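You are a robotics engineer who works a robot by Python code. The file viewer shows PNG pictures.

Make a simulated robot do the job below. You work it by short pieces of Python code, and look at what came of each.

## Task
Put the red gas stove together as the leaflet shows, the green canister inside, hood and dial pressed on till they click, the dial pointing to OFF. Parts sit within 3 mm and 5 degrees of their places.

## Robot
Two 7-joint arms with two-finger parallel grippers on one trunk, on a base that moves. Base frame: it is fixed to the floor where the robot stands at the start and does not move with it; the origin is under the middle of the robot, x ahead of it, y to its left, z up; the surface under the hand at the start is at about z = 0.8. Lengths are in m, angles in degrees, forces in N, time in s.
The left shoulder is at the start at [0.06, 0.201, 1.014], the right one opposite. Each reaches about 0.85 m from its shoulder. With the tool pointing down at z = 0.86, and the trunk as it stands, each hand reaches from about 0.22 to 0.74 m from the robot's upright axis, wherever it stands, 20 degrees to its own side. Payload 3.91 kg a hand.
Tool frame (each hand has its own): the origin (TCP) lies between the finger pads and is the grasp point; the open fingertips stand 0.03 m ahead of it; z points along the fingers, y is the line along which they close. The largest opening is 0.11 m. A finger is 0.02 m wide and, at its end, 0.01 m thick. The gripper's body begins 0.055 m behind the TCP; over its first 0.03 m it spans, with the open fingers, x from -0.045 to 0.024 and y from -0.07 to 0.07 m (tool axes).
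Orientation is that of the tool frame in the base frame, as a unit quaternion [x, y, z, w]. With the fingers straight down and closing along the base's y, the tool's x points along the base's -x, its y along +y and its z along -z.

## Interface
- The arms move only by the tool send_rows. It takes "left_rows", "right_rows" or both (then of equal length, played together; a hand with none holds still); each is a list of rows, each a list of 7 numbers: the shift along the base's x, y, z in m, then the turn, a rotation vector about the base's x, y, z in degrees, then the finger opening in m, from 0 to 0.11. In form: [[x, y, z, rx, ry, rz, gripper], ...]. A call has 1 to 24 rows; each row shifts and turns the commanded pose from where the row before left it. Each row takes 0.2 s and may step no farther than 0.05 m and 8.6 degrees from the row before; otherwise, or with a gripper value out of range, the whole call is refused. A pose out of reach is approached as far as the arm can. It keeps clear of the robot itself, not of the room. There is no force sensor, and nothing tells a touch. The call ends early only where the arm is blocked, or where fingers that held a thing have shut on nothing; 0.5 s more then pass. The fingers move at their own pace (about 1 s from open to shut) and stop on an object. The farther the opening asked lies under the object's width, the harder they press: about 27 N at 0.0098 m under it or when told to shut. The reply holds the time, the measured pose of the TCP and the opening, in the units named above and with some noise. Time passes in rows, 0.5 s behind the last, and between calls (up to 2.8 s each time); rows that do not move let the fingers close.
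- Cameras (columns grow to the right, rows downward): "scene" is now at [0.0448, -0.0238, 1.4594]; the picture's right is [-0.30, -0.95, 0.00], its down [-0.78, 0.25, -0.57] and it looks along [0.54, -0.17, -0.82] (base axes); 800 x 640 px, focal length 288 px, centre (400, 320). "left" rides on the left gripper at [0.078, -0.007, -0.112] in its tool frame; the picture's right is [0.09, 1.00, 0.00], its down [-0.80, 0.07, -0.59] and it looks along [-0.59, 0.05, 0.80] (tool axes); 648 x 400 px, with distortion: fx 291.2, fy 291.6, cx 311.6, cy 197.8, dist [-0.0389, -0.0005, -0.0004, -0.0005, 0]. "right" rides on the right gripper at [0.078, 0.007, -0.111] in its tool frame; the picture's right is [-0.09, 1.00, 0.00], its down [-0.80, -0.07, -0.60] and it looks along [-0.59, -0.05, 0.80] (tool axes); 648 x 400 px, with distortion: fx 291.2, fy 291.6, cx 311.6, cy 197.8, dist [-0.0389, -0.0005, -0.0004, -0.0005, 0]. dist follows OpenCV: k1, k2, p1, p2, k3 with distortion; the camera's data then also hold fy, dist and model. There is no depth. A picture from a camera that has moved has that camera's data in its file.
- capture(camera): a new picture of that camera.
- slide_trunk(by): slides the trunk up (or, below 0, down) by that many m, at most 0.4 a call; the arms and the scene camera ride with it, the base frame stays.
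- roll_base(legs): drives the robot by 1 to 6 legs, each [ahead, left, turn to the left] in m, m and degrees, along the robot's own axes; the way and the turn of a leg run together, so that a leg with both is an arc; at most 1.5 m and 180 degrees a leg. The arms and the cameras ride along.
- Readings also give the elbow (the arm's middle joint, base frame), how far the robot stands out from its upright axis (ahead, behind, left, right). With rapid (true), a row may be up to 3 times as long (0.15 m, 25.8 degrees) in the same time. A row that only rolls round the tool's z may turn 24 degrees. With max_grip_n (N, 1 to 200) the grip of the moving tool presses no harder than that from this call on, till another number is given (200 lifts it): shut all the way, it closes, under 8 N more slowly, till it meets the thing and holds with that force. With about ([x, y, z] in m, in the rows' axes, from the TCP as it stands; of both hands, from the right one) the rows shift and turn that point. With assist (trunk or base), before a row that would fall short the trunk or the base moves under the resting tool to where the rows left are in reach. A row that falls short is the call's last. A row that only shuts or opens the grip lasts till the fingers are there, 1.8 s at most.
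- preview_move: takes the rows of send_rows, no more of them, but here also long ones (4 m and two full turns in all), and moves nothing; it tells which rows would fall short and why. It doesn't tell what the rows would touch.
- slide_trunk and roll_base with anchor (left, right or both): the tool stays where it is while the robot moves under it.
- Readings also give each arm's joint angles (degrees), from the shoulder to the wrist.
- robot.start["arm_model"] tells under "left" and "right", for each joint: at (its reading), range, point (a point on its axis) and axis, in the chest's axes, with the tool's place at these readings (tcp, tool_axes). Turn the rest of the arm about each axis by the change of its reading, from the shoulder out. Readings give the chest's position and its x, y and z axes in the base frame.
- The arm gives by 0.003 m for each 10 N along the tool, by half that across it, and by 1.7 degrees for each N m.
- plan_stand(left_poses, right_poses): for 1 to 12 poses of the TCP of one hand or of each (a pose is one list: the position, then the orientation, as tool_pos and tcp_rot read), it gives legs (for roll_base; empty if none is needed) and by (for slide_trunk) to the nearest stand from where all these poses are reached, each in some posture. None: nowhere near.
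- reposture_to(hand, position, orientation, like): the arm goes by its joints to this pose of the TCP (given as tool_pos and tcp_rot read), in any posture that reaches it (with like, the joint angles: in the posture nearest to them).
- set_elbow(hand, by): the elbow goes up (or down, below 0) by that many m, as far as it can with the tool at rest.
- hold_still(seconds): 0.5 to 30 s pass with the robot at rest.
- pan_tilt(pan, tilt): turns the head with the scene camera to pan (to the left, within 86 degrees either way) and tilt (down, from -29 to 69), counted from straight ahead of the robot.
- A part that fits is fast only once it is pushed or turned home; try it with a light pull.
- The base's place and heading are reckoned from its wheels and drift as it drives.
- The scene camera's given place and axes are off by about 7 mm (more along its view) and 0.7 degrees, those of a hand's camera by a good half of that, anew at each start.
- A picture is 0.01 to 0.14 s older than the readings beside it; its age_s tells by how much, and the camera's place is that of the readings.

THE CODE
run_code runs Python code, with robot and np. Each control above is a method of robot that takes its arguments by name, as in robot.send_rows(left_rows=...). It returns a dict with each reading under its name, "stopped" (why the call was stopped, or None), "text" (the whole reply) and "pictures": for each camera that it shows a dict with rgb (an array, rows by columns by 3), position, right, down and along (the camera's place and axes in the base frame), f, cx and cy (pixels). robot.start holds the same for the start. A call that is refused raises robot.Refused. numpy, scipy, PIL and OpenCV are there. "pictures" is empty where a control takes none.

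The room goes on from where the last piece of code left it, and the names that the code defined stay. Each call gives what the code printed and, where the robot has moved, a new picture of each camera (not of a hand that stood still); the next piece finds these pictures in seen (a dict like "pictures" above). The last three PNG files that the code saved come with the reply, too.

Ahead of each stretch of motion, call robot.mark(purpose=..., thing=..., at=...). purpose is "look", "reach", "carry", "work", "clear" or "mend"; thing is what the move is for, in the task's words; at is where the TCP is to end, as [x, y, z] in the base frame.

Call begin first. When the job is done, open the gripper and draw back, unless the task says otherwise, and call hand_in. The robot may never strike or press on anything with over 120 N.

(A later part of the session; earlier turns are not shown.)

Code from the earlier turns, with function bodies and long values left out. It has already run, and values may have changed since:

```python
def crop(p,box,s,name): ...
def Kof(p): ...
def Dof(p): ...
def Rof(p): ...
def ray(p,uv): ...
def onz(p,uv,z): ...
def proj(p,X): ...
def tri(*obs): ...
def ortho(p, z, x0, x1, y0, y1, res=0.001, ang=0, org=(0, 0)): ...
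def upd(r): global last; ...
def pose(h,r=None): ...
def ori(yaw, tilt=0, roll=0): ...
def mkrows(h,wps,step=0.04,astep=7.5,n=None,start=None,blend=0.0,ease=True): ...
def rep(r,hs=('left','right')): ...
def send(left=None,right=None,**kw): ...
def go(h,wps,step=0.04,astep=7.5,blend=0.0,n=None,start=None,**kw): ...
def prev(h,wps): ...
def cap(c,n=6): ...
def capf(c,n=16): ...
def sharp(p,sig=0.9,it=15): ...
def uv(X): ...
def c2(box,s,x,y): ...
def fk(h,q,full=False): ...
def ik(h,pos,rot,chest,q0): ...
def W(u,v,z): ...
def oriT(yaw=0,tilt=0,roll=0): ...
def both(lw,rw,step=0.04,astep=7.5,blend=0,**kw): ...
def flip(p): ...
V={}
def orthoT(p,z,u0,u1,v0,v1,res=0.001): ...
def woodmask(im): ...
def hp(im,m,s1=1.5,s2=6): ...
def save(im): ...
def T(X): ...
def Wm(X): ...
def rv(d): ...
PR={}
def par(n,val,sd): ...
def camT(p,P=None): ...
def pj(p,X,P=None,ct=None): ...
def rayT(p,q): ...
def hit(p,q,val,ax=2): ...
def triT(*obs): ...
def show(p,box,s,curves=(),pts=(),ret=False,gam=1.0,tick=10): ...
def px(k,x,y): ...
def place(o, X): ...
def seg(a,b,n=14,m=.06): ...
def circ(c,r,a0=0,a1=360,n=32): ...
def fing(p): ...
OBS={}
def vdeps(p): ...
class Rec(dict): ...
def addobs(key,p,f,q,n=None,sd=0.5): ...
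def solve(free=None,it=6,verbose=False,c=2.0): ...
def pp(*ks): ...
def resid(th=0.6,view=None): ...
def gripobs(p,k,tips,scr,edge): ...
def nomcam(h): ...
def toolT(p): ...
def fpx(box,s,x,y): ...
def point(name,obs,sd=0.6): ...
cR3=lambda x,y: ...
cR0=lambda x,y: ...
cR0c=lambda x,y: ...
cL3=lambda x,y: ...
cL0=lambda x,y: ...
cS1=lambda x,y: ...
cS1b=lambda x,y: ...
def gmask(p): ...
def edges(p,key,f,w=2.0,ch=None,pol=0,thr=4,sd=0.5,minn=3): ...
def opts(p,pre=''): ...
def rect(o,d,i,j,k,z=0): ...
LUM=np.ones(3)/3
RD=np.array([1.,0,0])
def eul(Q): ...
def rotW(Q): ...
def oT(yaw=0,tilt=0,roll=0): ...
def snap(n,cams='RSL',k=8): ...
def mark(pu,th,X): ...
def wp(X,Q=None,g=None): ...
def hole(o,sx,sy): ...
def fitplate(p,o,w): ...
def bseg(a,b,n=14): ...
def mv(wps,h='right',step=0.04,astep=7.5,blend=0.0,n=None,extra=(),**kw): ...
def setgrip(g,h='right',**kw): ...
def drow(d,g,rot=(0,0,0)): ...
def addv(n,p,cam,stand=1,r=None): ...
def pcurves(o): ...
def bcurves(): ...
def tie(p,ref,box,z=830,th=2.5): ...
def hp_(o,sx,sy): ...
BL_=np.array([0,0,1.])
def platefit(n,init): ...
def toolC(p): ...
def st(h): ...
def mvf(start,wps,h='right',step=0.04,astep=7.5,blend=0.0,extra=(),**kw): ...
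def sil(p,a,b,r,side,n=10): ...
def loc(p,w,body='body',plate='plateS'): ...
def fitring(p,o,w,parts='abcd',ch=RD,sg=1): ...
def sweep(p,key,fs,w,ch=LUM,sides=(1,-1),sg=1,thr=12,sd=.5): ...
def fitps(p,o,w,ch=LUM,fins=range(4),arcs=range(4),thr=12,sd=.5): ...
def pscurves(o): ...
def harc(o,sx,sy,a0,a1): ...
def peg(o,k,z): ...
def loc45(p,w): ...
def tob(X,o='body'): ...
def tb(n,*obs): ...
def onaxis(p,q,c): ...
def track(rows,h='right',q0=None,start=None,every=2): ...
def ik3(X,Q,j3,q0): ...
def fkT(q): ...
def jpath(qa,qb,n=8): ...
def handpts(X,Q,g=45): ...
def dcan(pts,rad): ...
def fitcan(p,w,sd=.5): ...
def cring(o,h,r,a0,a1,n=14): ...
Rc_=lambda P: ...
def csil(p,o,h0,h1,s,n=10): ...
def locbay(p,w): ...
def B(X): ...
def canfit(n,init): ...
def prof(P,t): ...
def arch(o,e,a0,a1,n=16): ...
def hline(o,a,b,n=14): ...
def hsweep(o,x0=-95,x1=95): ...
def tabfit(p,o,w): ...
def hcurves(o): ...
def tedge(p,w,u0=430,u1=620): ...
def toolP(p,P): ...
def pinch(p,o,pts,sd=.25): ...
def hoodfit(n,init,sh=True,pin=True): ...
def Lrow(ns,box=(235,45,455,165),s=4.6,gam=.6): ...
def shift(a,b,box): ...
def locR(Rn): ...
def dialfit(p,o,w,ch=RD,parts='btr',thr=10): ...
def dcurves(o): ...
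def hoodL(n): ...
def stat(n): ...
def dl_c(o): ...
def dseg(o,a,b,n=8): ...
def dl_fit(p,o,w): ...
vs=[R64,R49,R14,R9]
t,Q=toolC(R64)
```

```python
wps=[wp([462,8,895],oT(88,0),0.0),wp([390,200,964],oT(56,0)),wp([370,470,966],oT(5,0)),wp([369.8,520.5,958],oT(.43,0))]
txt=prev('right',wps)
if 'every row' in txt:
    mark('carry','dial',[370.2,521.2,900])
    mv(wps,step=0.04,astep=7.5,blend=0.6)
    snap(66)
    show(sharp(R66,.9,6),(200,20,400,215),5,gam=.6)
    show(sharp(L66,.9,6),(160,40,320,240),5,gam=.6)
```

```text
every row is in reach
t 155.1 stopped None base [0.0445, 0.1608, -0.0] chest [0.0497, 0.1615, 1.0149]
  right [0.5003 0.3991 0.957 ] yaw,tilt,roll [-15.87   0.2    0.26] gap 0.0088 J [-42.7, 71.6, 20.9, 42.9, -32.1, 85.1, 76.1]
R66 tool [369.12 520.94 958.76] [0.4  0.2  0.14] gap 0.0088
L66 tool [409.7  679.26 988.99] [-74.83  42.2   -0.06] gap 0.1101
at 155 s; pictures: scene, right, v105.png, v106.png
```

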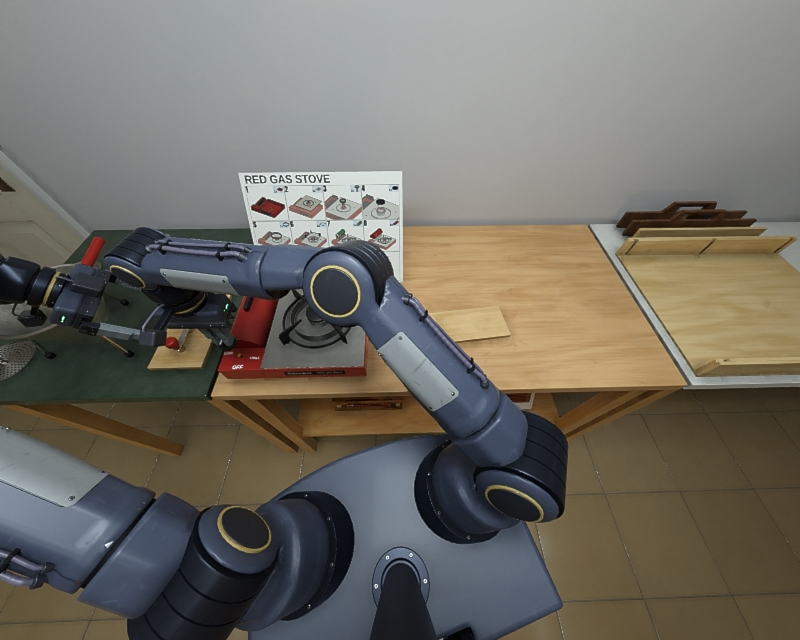

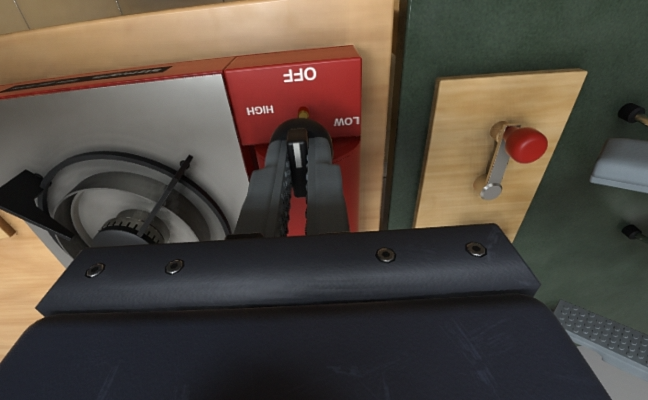

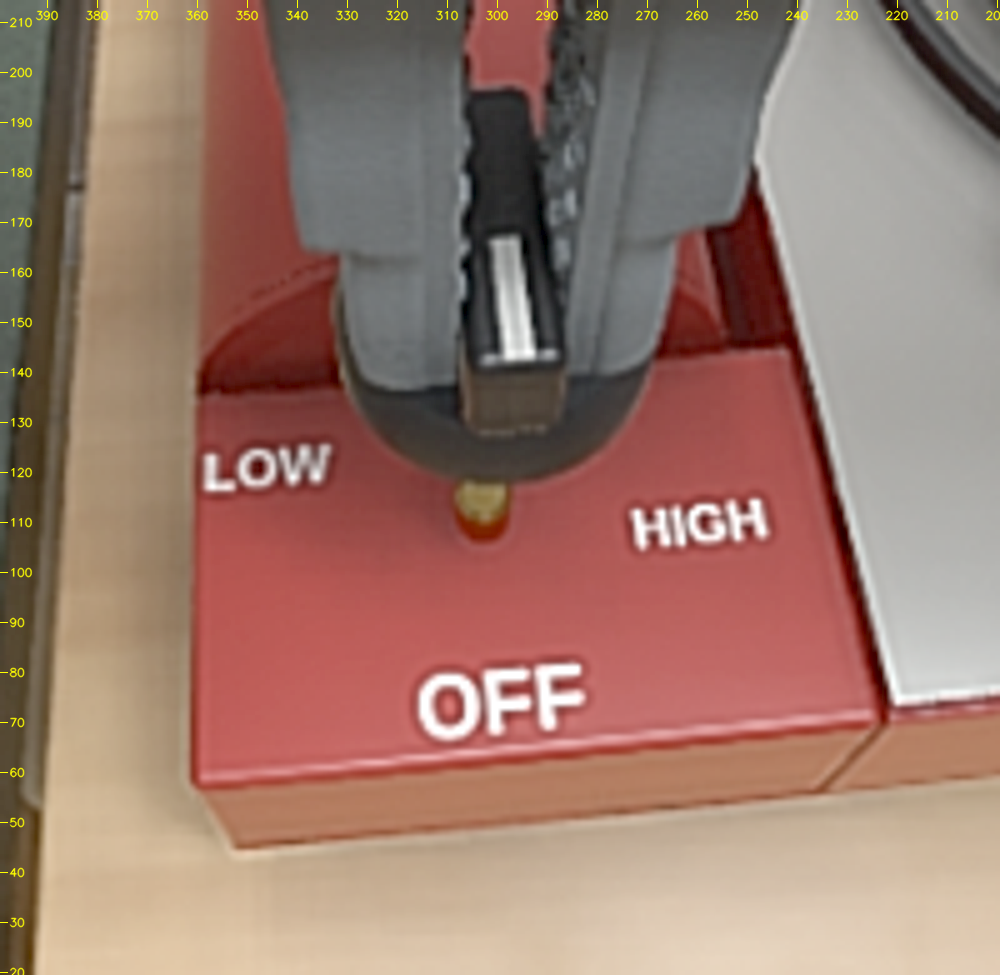

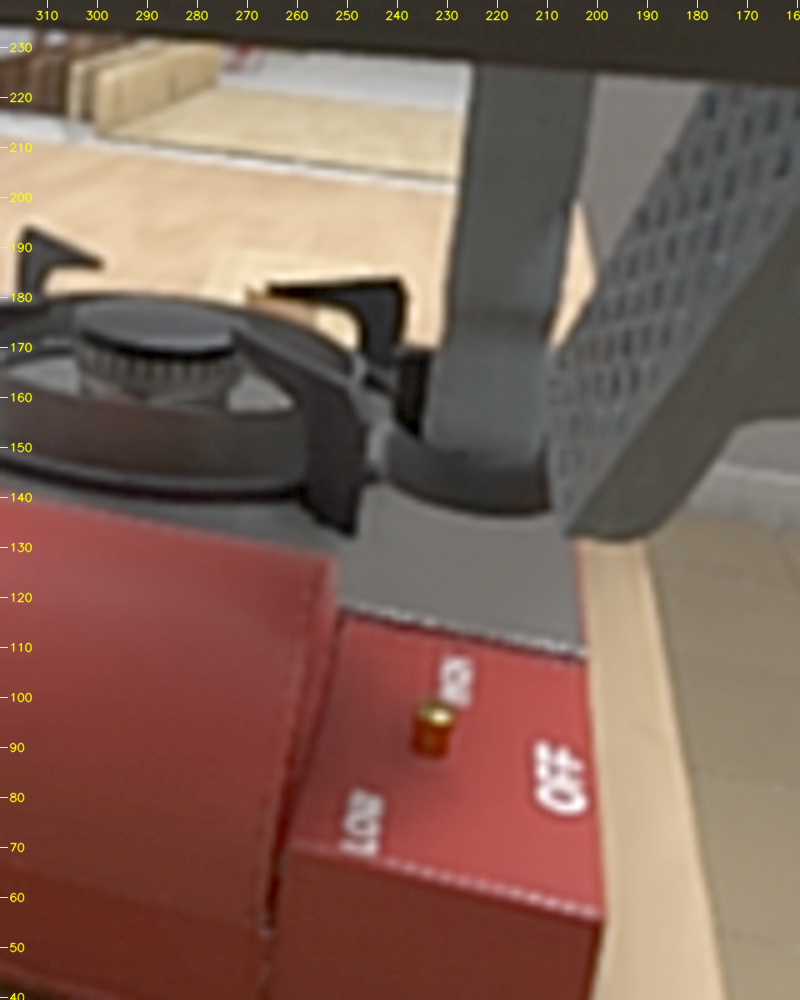

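```python
print([k for k in PR if not k.startswith('v_')])
print([k for k in OBS if 'st' in k[1].lower()])
for p in (R66,L66): print(pj(p,np.array([[370.2,521.2,866.7],[370.2,521.2,856.75]])))
show(sharp(R66,.9,6),(280,95,325,130),20,gam=.6)
show(sharp(L66,.9,6),(212,78,257,113),20,gam=.6)
```

```text
['m_scene', 'm_left', 'm_right', 'st0', 'fing', 'scr', 'p_hFL', 'p_hFR', 'p_hBL', 'p_hBR', 'p_pFR', 'p_pFL', 'p_pBL', 'p_pBR', 'p_bFL', 'p_bFR', 'p_bBR', 'p_burn', 'p_sock', 'p_tFR', 'p_tFRi', 'p_tFLi', 'p_tBR', 'p_tBLi', 'p_tFRb', 'p_cFL', 'p_cBL', 'p_HIGH', 'p_hoodBL', 'p_fin1', 'p_fin2', 'plate', 'plateD', 'collar', 'bead', 'body', 'bodyD', 'sockD', 'board', 'boardD', 'plate2', 'holeR', 'plate3', 'plate7', 'plate8', 'burn', 'burnD', 'cap', 'capD', 'plateS', 'burn11', 'stemR', 'burn12', 'capH', 'hold', 'holdD', 'burnS', 'cap16', 'ring', 'ringD', 'ring19', 'capS', 'ring21', 'ring22', 'ps', 'psD', 'ps24', 'ps25', 'ps26', 'can', 'canD', 'can29', 'canE', 'can30', 'can31', 'can32', 'can33', 'hood', 'hoodD', 'tabD', 'psS', 'tabL', 'hood36', 'hood37', 'hood38', 'dial', 'dialD', 'markD', 'hx', 'hood54', 'hood56', 'dl', 'dD']
[('L11', 'stem1'), ('L11', 'stem-1'), ('R23', 'pstop11'), ('R23', 'pstop2-1'), ('R23', 'pstop3-1'), ('R14', 'pstop01'), ('R2', 'pstop01'), ('R2', 'pstop1-1'), ('R2', 'pstop31'), ('R0', 'pstop01'), ('R0', 'pstop1-1'), ('R0', 'pstop2-1'), ('R0', 'pstop31'), ('R24', 'pstop2-1'), ('L25', 'pstop01'), ('L25', 'pstop31'), ('L26', 'pstop01'), ('L26', 'pstop31'), ('L27', 'pstop01'), ('L27', 'pstop2-1'), ('L27', 'pstop31'), ('S27', 'pstop01'), ('S27', 'pstop11'), ('S27', 'pstop2-1'), ('S27', 'pstop3-1'), ('R36', 'pstop01'), ('R37', 'pstop01'), ('R38', 'pstop01'), ('R39', 'pstop01'), ('R40', 'pstop01'), ('R41', 'pstop01'), ('R42', 'pstop01'), ('R43', 'pstop01'), ('R44',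 'pstop01'), ('R45', 'pstop01'), ('R46', 'pstop01'), ('R47', 'pstop01'), ('R48', 'pstop01'), ('R50', 'pstop01'), ('R51', 'pstop01'), ('R52', 'pstop01'), ('R53', 'pstop01'), ('R54', 'pstop01'), ('R55', 'pstop01'), ('R56', 'pstop01'), ('R57', 'pstop01'), ('R58', 'pstop01'), ('R59', 'pstop01'), ('R60', 'pstop01'), ('R61', 'pstop01'), ('R62', 'pstop01'), ('R63', 'pstop01')]
[[302.9579 114.332 ]
 [303.2543 109.3424]]
[[233.2587  97.8811]
 [234.4992  89.2174]]
at 155 s; pictures: v107.png, v108.png
```

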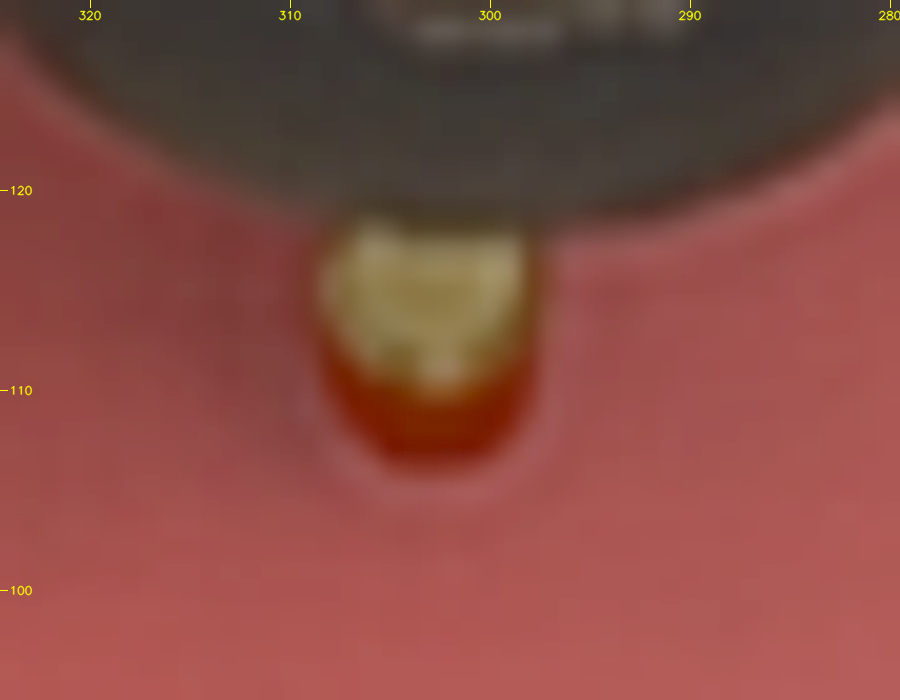

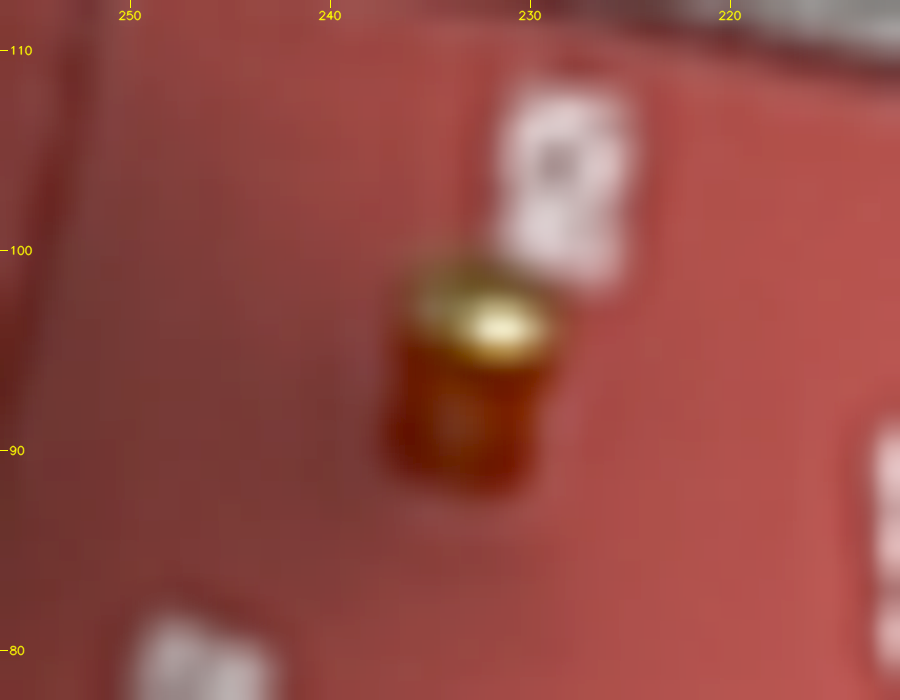

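```python
ZC=856.75
par('stem',[370.2,521.2,4,8],[2,2,.5,2])
def stemfit(p,w,sides=True):
    c=camT(p)[0]-np.r_[PR['stem'][:2],ZC];a=np.degrees(np.arctan2(c[1],c[0]))
    edges(p,'smB',lambda P:circ([P['stem'][0],P['stem'][1],ZC],P['stem'][2],a-70,a+70,9),w,BL_,1,thr=4,sd=.35)
    if sides:
        for s in(1,-1): edges(p,'smS%d'%s,sil(p,lambda P:np.r_[P['stem'][:2],ZC+1],lambda P:np.r_[P['stem'][:2],ZC+4.5],lambda P:P['stem'][2],s,4),w,BL_,thr=4,sd=.35)
def st_c(): return [circ([PR['stem'][0],PR['stem'][1],z],PR['stem'][2]) for z in(ZC,ZC+PR['stem'][3])]
def dR_fit(p,o,w,chb=RD):
    edges(p,'dB',lambda P:place(P[o],circ([0,0,0],P['dD'][0],-160,-20,20)),w,chb,1,thr=8)
    edges(p,'dR',dseg(o,lambda D:(2,D[3],D[5]),lambda D:(-2,D[3],D[5]),5),w,RD,thr=10)
    for s in(1,-1):
        edges(p,'dm%d'%s,dseg(o,lambda D,s=s:(s*D[8],-3,D[5]),lambda D,s=s:(s*D[8],-13,D[5]),8),min(w,2),LUM,thr=15)
    edges(p,'dme0',dseg(o,lambda D:(.8,-D[6],D[5]),lambda D:(-.8,-D[6],D[5]),3),max(w,3),LUM,thr=15)
def dL_fit(p,o,w,a0=-75,a1=40):
    c=camT(p)[0]-PR[o][:3];a=np.degrees(np.arctan2(c[1],c[0]))-PR[o][3]
    edges(p,'dB',lambda P:place(P[o],circ([0,0,0],P['dD'][0],a+a0,a+a1,20)),w,RD,1,thr=5)
def conR(p,w):
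    fitps(p,'psS',w,BL_,fins=(1,2),arcs=(1,),thr=8)
    edges(p,'pl2',lambda P:place(P['plateS'],seg((-20,P['plateD'][1],0),(-135,P['plateD'][1],0),14)),w,BL_,-1,thr=8)
    edges(p,'pl3',lambda P:place(P['plateS'],seg((-P['plateD'][0],P['plateD'][1]-5,0),(-P['plateD'][0],20,0),14)),w,BL_,-1,thr=8)
    tedge(p,w,300,480)
pp('plateS','plateD','body','bodyD','psS','dD')
t,Q=toolC(R66);par('d66',list(t+Q@np.array([-1.2,0,42.1]))+[-89.6,0,0],[4,4,4,4,2,2])
pinch(R66,'d66',np.array([[0,9,18],[0,-9,18],[0,0,25.]]),sd=.15)
tie(L66,L34,(190,5,520,135))
for w in(3,2,1.5):
    stemfit(R66,min(w,2));stemfit(L66,min(w,2));dR_fit(R66,'d66',w);dL_fit(L66,'d66',w);conR(R66,w)
    for p in (R64,R49): edges(p,'dme0',dseg('dl',lambda D:(.8,-D[6],D[5]),lambda D:(-.8,-D[6],D[5]),3),3.5,LUM,thr=15)
    solve(['d66','stem','v_R66','v_L66','dD','dl','v_R64','v_R49'],it=4)
pp('d66','stem','v_R66','v_L66','dD','dl');resid(.0,['R66','L66'])
t,Q=toolC(R66);print(t,eul(Q),'dial in tool',(PR['d66'][:3]-t)@Q)
show(sharp(R66,.9,6),(250,90,350,205),8,dl_c('d66')+st_c(),opts(R66),gam=.6)
show(sharp(L66,.9,6),(190,78,270,180),9,dl_c('d66')+st_c(),opts(L66),gam=.6)
```

```text
plateS [473.89 353.77 859.83   0.53] +- [0.26 0.22 0.47 0.05]
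plateD [134.03 115.85  67.02] +- [0.14 0.1  0.06]
body [473.09 352.66 856.75   0.43] +- [0.29 0.23 0.55 0.05]
bodyD [134.87 117.03 129.31 111.47 211.36  77.59] +- [0.17 0.41 0.19 0.16 0.47 0.22]
psS [473.78 354.12 859.92  45.73] +- [0.26 0.24 0.29 0.18]
dD [17.88 15.99 11.17 16.82  4.6  24.93  0.3  15.8   1.46] +- [0.09 0.06 0.4  0.06 1.   0.39 2.   0.1  0.04]
tie L66 18 [0.2653 0.8109]
d66 [369.71 520.75 916.09 -89.77   0.47  -0.34] +- [0.28 0.23 0.24 0.54 0.56 1.26]
stem [370.32 520.36   3.74   8.  ] +- [0.13 0.13 0.07 2.  ]
v_R66 [-0.37 -1.57  2.32  0.04 -0.02 -0.03] +- [0.26 0.34 0.21 0.08 0.05 0.04]
v_L66 [ 0.52 -0.43  0.25 -0.06  0.05  0.02] +- [0.41 0.39 0.34 0.06 0.06 0.06]
dD [17.87 15.99 11.19 16.82  4.6  24.94  2.11 15.79  1.46] +- [0.09 0.06 0.39 0.06 1.   0.38 0.14 0.1  0.04]
dl [464.52   5.7  811.18   1.27] +- [0.07 0.06 0.38 0.39]
('R66', 'pinch') 3 mean 0.02 rms 0.04
('L66', 'tie') 36 mean 0.06 rms 0.19
('R66', 'smB') 9 mean -0.08 rms 0.19
('R66', 'smS1') 4 mean -0.02 rms 0.04
('R66', 'smS-1') 4 mean -0.05 rms 0.55
('L66', 'smB') 9 mean 0.10 rms 0.13
('L66', 'smS1') 4 mean 0.01 rms 0.04
('L66', 'smS-1') 4 mean 0.06 rms 0.08
('R66', 'dB') 16 mean 0.03 rms 0.22
('R66', 'dm-1') 5 mean -0.05 rms 0.06
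('L66', 'dB') 16 mean 0.02 rms 0.07
('R66', 'pstop1-1') 7 mean -0.32 rms 0.53
('R66', 'pstop2-1') 8 mean 0.06 rms 0.13
('R66', 'psout21') 6 mean -0.26 rms 0.27
('R66', 'pssho21') 3 mean -0.04 rms 0.11
('R66', 'psr11') 12 mean -0.13 rms 0.15
('R66', 'psr1-1') 12 mean 0.13 rms 0.29
('R66', 'pl2') 8 mean 0.46 rms 0.48
('R66', 'pl3') 14 mean 0.10 rms 0.17
('R66', 'tE') 11 mean -0.31 rms 0.39
[369.1351 520.5267 955.9091] [0.42 0.16 0.11] dial in tool [-0.4677  0.1478 39.8165]
at 155 s; pictures: v109.png, v110.png
```

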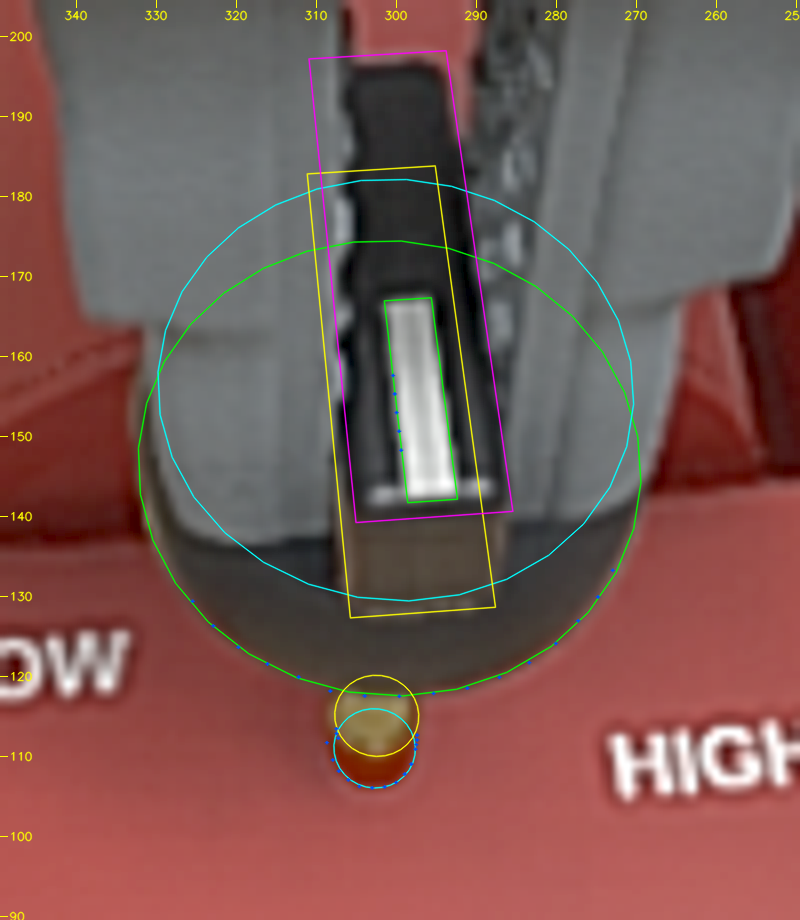

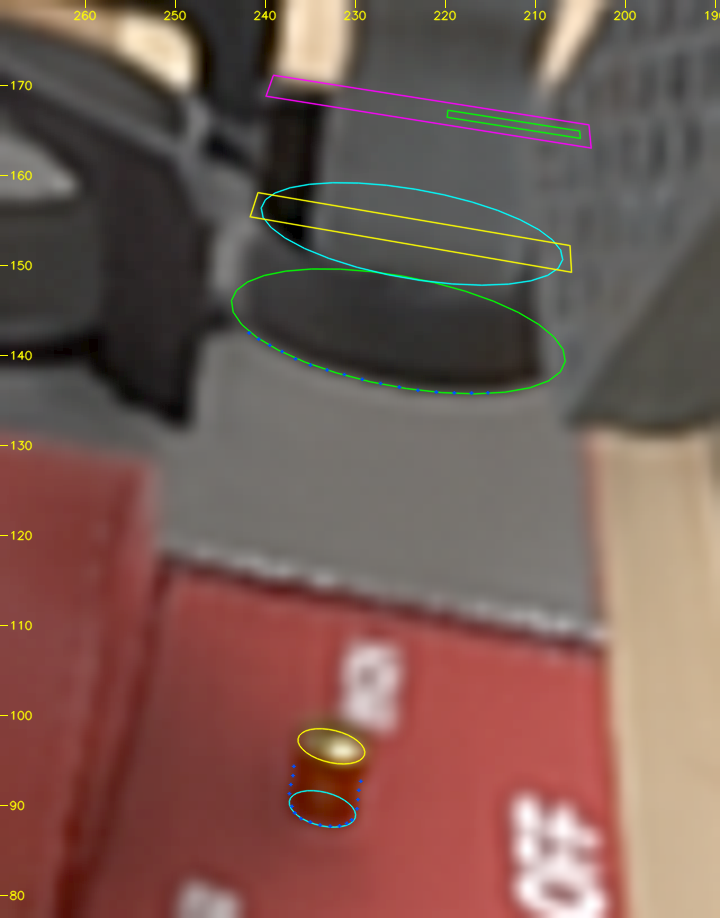

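```python
mark('carry','dial',[370,520.3,897.5])
send(right=[drow([0.2,-0.15,-12],0),drow([0.3,-0.2,-21],0),drow([0.1,-0.05,-10],0),drow([0,0,-3.5],0)])
snap(67)
dlt=(PR['d66'][:3]-toolC(R66)[0])@toolC(R66)[1]
def dstat(n,z=None,stem=True,sh=True):
    Rn,Ln=V['R%d'%n],V['L%d'%n];o='d%d'%n
    for w in(5,3,2): conR(Rn,w);solve(['v_R%d'%n],it=3)
    t,Q=toolC(Rn);X=t+Q@dlt;print('by R',np.round(X,2),'tcp',np.round(t,2),eul(Q))
    par(o,list(X)+[-89.6,0,0],[4,4,4,4,1,1]);pinch(Rn,o,np.array([[0,9,18],[0,-9,18],[0,0,25.]]),sd=.15)
    tie(Ln,L64,(190,5,520,200))
    for w in(3,2,1.5):
        if stem: stemfit(Ln,min(w,2),False)
        dR_fit(Rn,o,w);dL_fit(Ln,o,w,-80,80);conR(Rn,w)
        solve([o,'v_R%d'%n,'v_L%d'%n],it=4)
    pp(o,'stem','v_R%d'%n,'v_L%d'%n);resid(.35,['R%d'%n,'L%d'%n]);t,Q=toolC(Rn);print('tcp',np.round(t,2),eul(Q),'dial in tool',np.round((PR[o][:3]-t)@Q,2))
    if sh: show(sharp(Ln,.9,6),(190,55,280,140),10,dl_c(o)[:2]+st_c(),opts(Ln),gam=.6)
dstat(67)
show(sharp(L67,.9,6),(190,55,280,140),10,gam=.6)
show(sharp(R67,.9,6),(0,0,420,260),3,dl_c('d67')[:1],opts(R67),gam=.7)
```

```text
t 156.7 stopped None base [0.0445, 0.1609, -0.0] chest [0.0497, 0.1616, 1.0147]
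  right [0.5008 0.3965 0.9119] yaw,tilt,roll [-15.74  -0.     0.  ] gap 0.0088 J [-40.7, 73.9, 21.5, 47.3, -34.2, 79.2, 77.6]
R67 tool [370.49 521.2  911.62] [0.44 0.31 0.07] gap 0.0088
L67 tool [410.9  680.26 989.45] [-74.83  42.35  -0.04] gap 0.1101
by R [371.11 520.62 869.63] tcp [370.47 520.48 909.44] [ 0.47  0.25 -0.01]
tie L67 56 [-0.0906  0.1238]
d67 [370.99 520.46 870.16 -89.76  -0.08  -0.14] +- [0.22 0.22 0.31 0.53 0.51 0.91]
stem [370.32 520.36   3.74   8.  ] +- [0.13 0.13 0.07 2.  ]
v_R67 [-0.6  -1.08  1.77  0.06 -0.06 -0.06] +- [0.24 0.29 0.19 0.09 0.06 0.06]
v_L67 [-0.45  0.22 -0.53  0.14  0.06  0.03] +- [0.27 0.26 0.2  0.03 0.03 0.04]
('R67', 'pstop2-1') 3 mean 0.52 rms 0.55
('R67', 'psr1-1') 12 mean 0.04 rms 0.35
('R67', 'tE') 11 mean -0.21 rms 0.40
tcp [370.51 520.46 909.48] [ 0.45  0.24 -0.  ] dial in tool [-0.31 -0.01 39.32]
at 157 s; pictures: scene, right, v111.png, v112.png, v113.png
```

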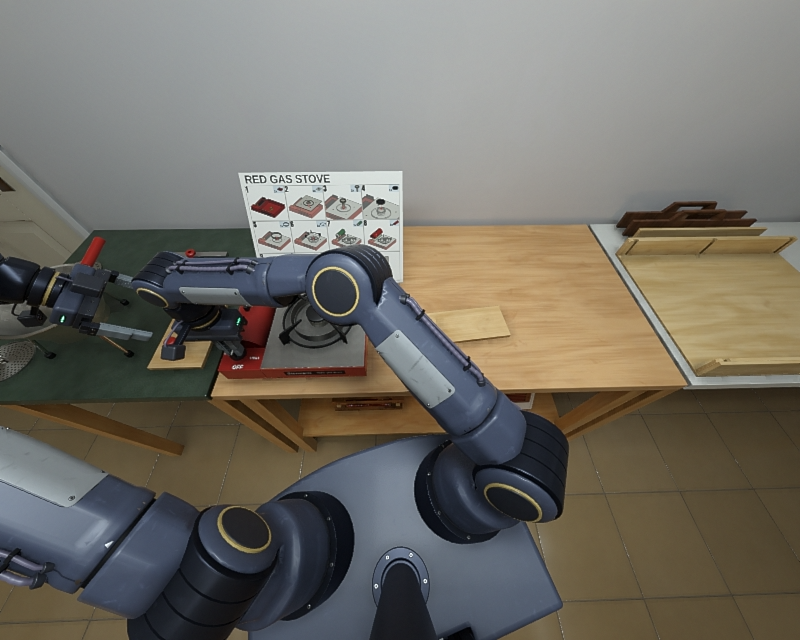

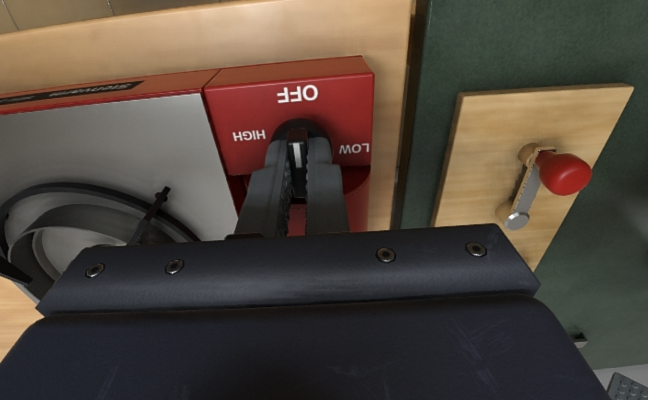

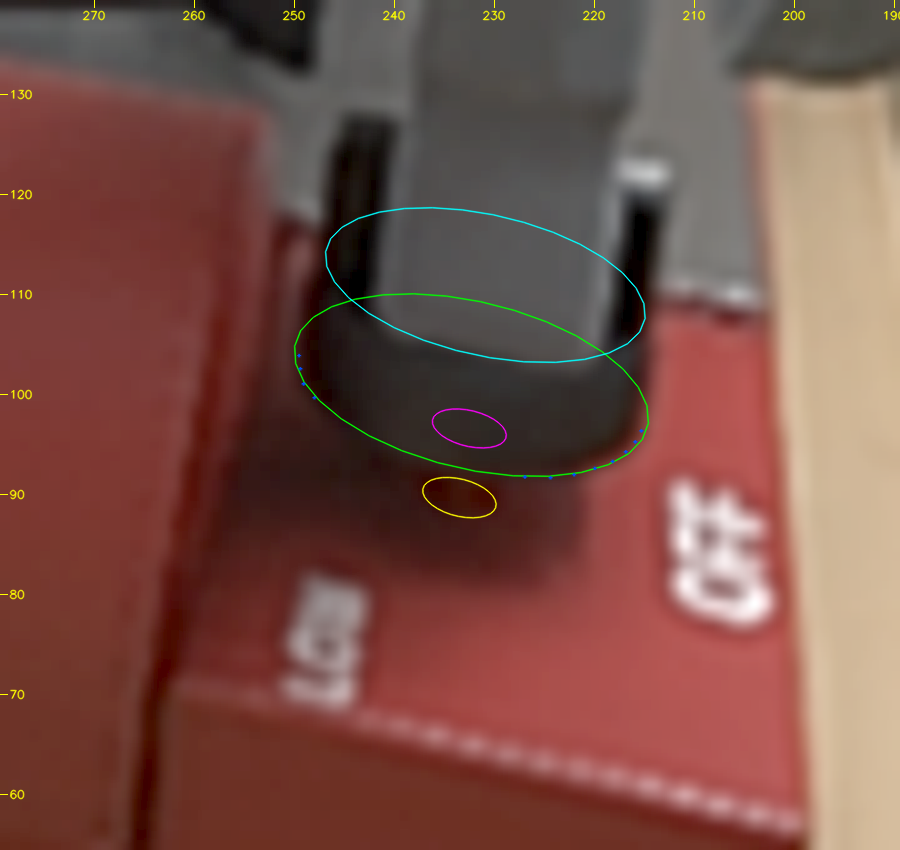

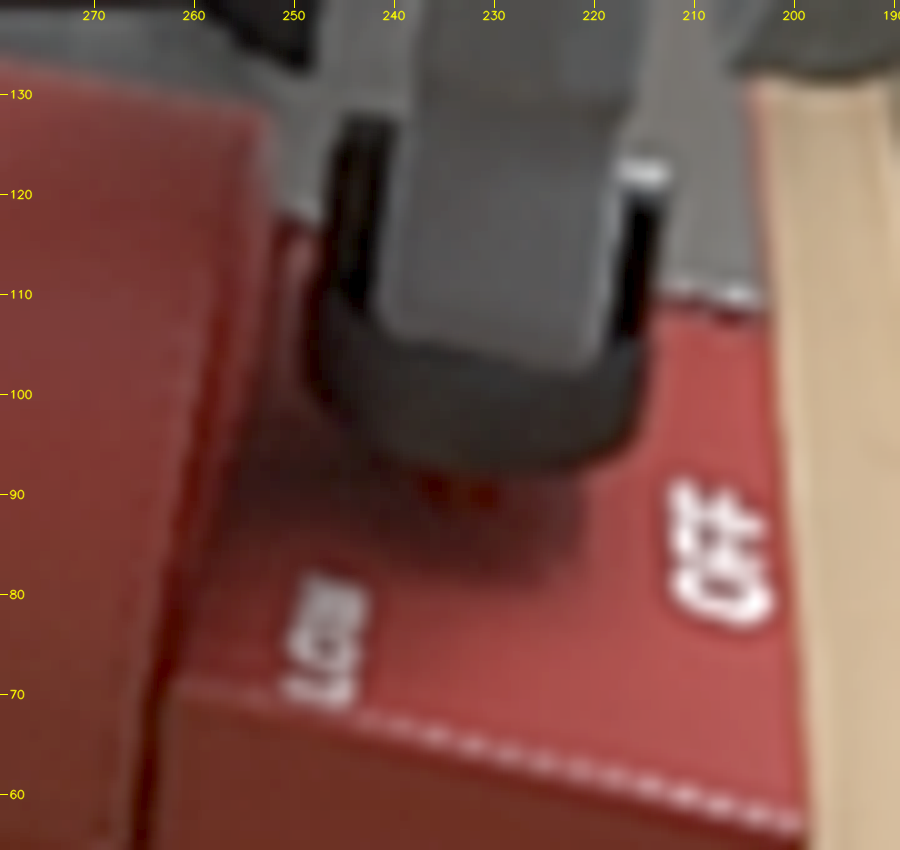

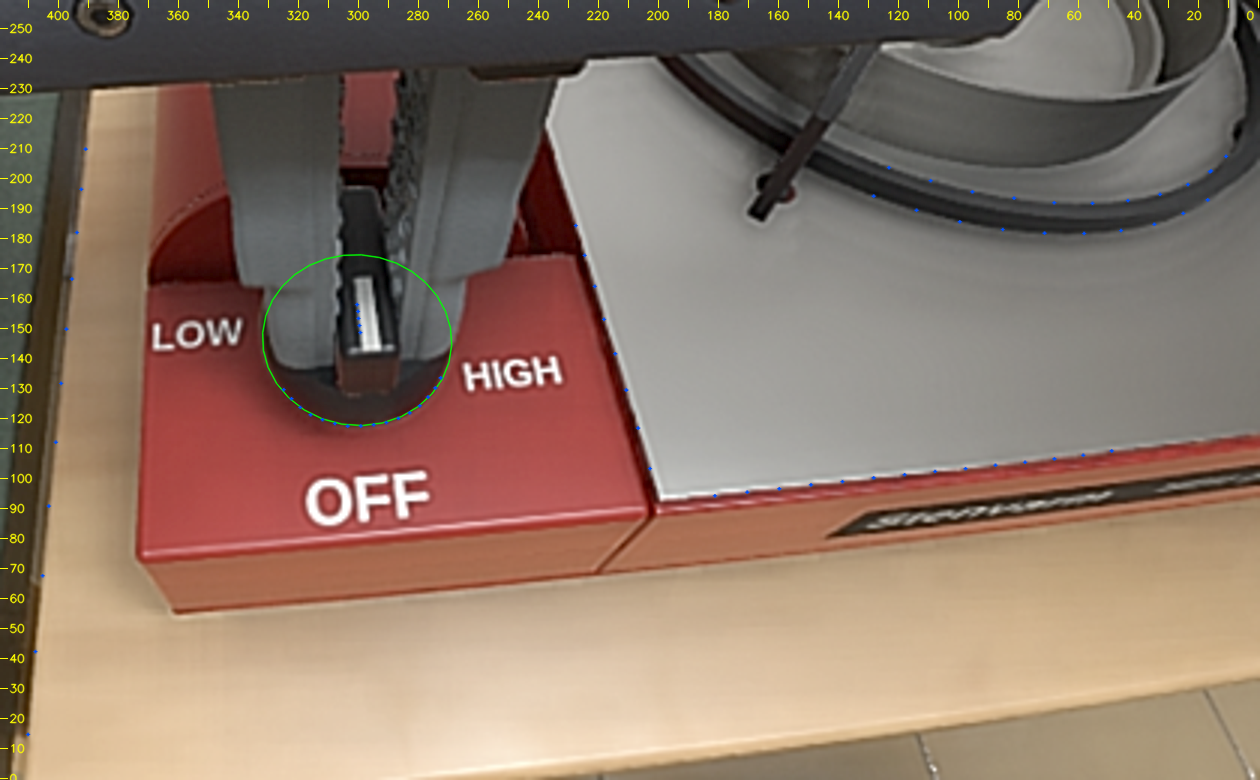

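```python
send(right=[drow([-0.75,-0.1,-3],0),drow([0,0,-4],0),drow([0,0,-4],0)])
snap(68)
dstat(68,stem=False)
show(sharp(L68,.9,6),(190,55,280,140),10,gam=.6)
```

```text
t 157.7 stopped None base [0.0445, 0.1609, -0.0] chest [0.0499, 0.1619, 1.0147]
  right [0.5002 0.3969 0.9015] yaw,tilt,roll [-15.74   0.18   0.37] gap 0.0088 J [-40.3, 74.1, 21.2, 48.8, -34.3, 77.3, 78.0]
R68 tool [368.98 521.11 900.77] [0.42 0.15 0.33] gap 0.0088
L68 tool [411.   680.59 989.09] [-74.81  42.37  -0.06] gap 0.1101
by R [370.3  520.56 859.76] tcp [369.71 520.29 899.57] [0.47 0.19 0.16]
tie L68 53 [-0.1801  0.2952]
d68 [370.37 520.45 859.66 -89.66   0.28   0.1 ] +- [0.24 0.21 0.29 0.53 0.5  0.9 ]
stem [370.32 520.36   3.74   8.  ] +- [0.13 0.13 0.07 2.  ]
v_R68 [-0.53 -0.13  1.49 -0.06 -0.11 -0.1 ] +- [0.26 0.28 0.2  0.09 0.06 0.06]
v_L68 [-0.55  0.43 -0.38  0.17  0.07  0.04] +- [0.28 0.28 0.23 0.03 0.03 0.04]
('R68', 'tE') 11 mean -0.21 rms 0.48
tcp [369.8  520.27 899.58] [0.44 0.19 0.18] dial in tool [-0.44  0.06 39.92]
at 158 s; pictures: scene, right, v114.png, v115.png
```

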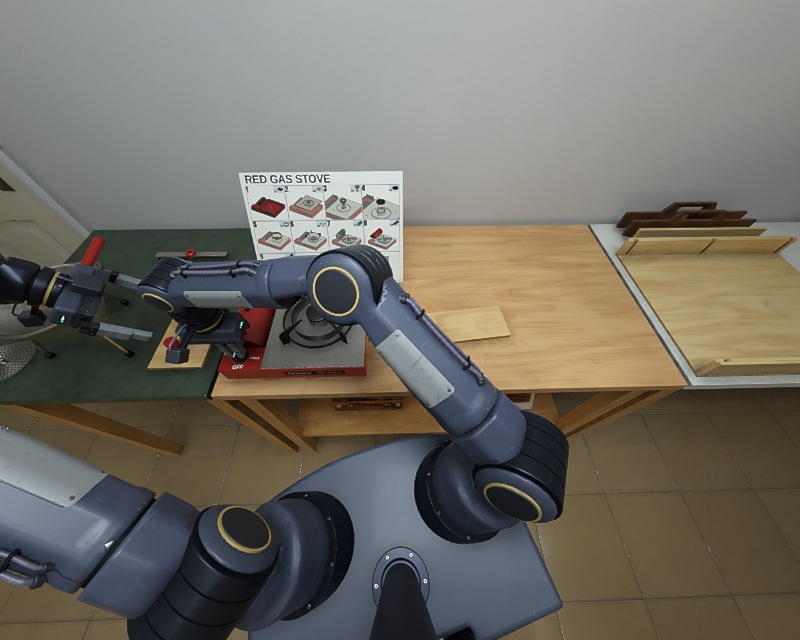

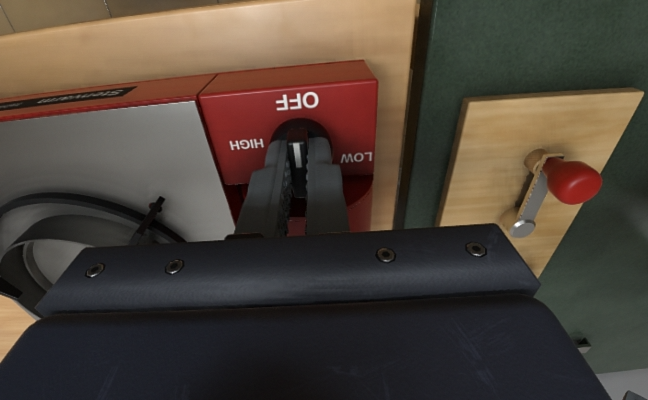

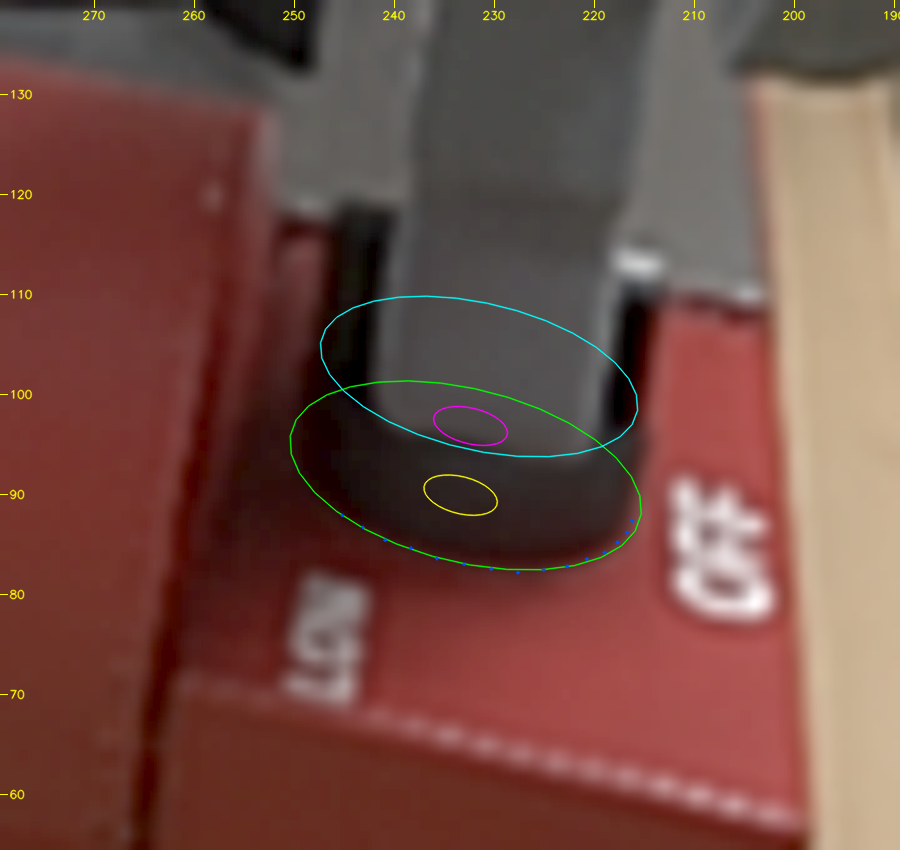

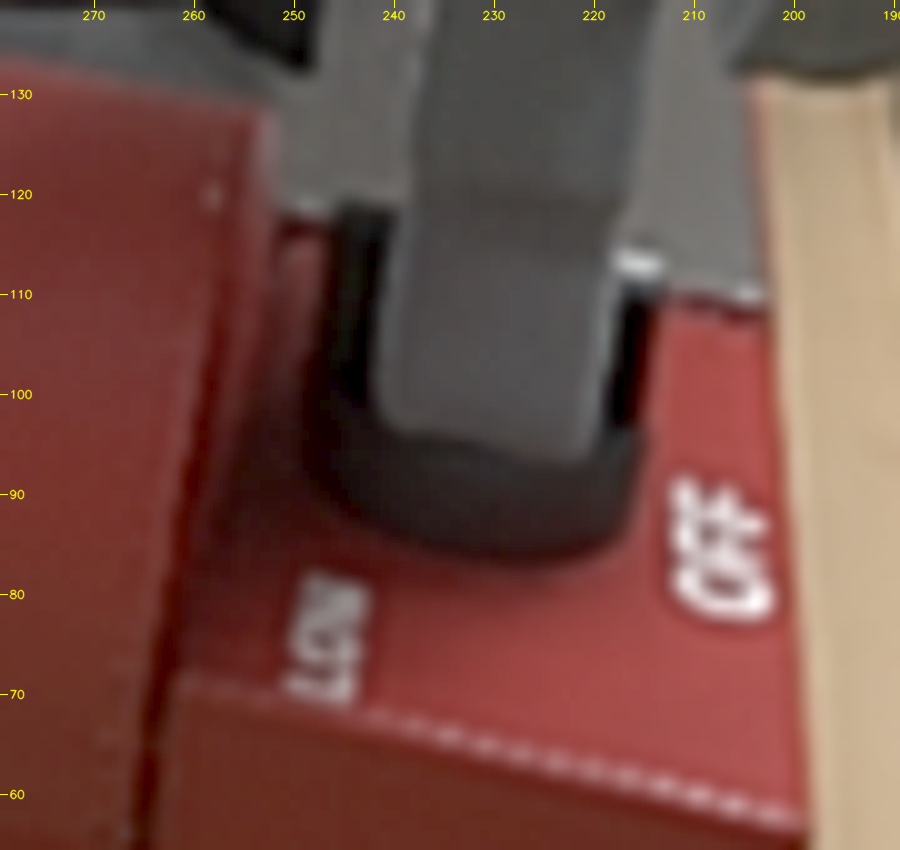

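```python
mark('work','dial',[369.8,520.3,897])
send(right=[drow([0,0,-2.0],0),drow([0,0,0],0)])
snap(69)
dstat(69,stem=False,sh=False)
```

```text
t 158.2 stopped None base [0.0445, 0.1609, -0.0] chest [0.0499, 0.162, 1.0147]
  right [0.5007 0.3974 0.9011] yaw,tilt,roll [-15.52   0.15   0.6 ] gap 0.0088 J [-40.2, 74.0, 21.2, 49.2, -34.3, 76.9, 78.1]
R69 tool [370.31 520.76 901.07] [0.43 0.32 0.63] gap 0.0088
L69 tool [410.85 680.45 989.36] [-74.82  42.36  -0.04] gap 0.1101
by R [370.32 520.5  858.97] tcp [369.67 520.02 898.78] [0.48 0.28 0.46]
tie L69 51 [-0.1137  0.1743]
d69 [370.44 520.37 858.64 -89.59   0.48  -0.24] +- [0.24 0.21 0.3  0.53 0.5  0.9 ]
stem [370.32 520.36   3.74   8.  ] +- [0.13 0.13 0.07 2.  ]
v_R69 [-0.54 -1.73  1.51  0.02 -0.11 -0.12] +- [0.26 0.28 0.2  0.09 0.07 0.06]
v_L69 [-0.47  0.3  -0.48  0.15  0.05  0.05] +- [0.3  0.28 0.22 0.03 0.03 0.04]
('L69', 'dB') 16 mean 0.09 rms 0.38
('R69', 'tE') 11 mean -0.27 rms 0.53
tcp [369.72 520.01 898.8 ] [0.46 0.28 0.47] dial in tool [-0.53  0.02 40.16]
at 158 s; pictures: scene
```

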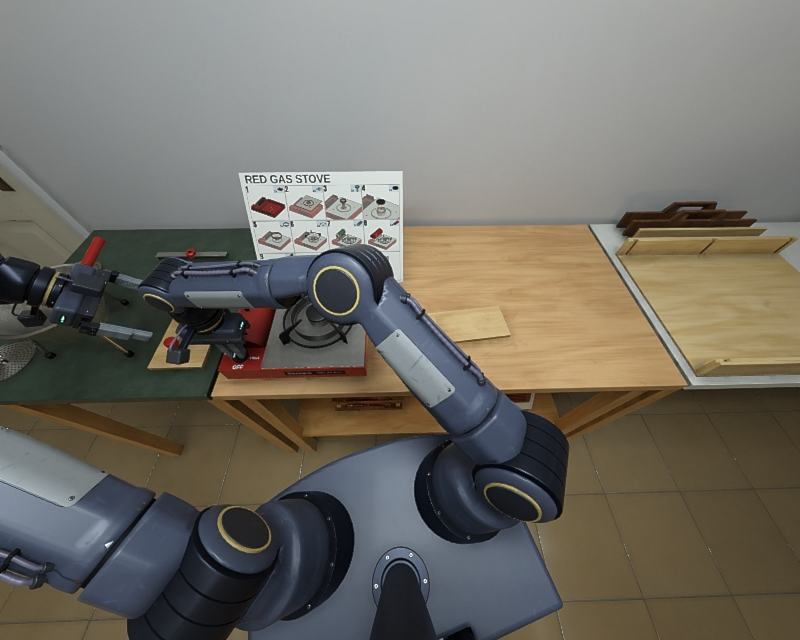

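```python
send(right=[drow([0,0.15,-3],0),drow([0,0.15,-3],0),drow([0,0.1,-3],0),drow([0,0,0],0),drow([0,0,0],0)])
snap(70)
dstat(70,stem=False,sh=False)
save(np.hstack([show(sharp(V['L%d'%n],.9,6),(200,65,265,130),8,ret=True,gam=.55) for n in(68,69,70)]))
save(np.hstack([show(sharp(V['R%d'%n],.9,6),(255,85,345,175),6,ret=True,gam=.55) for n in(68,69,70)]))
```

```text
t 159.3 stopped None base [0.0444, 0.1608, -0.0] chest [0.0474, 0.161, 1.0152]
  right [0.4999 0.3979 0.8988] yaw,tilt,roll [-15.52   0.28   0.5 ] gap 0.0088 J [-40.3, 74.5, 21.0, 48.6, -34.3, 76.9, 77.9]
R70 tool [370.06 521.68 899.76] [0.52 0.38 0.56] gap 0.0088
L70 tool [410.48 679.93 989.34] [-74.85  42.35  -0.01] gap 0.1101
by R [370.3  520.94 857.36] tcp [369.61 520.51 897.17] [0.54 0.33 0.39]
tie L70 50 [0.1848 0.111 ]
d70 [370.26 520.78 857.51 -89.72   0.32   0.11] +- [0.24 0.21 0.29 0.53 0.51 0.9 ]
stem [370.32 520.36   3.74   8.  ] +- [0.13 0.13 0.07 2.  ]
v_R70 [-0.93 -1.68  1.9   0.04 -0.13 -0.08] +- [0.26 0.28 0.19 0.09 0.07 0.06]
v_L70 [-0.24  0.27 -0.52  0.14  0.02  0.03] +- [0.3  0.28 0.22 0.03 0.03 0.04]
('R70', 'tE') 11 mean -0.28 rms 0.49
tcp [369.69 520.49 897.19] [0.51 0.33 0.41] dial in tool [-0.35  0.   39.68]
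at 159 s; pictures: scene, v116.png, v117.png
```

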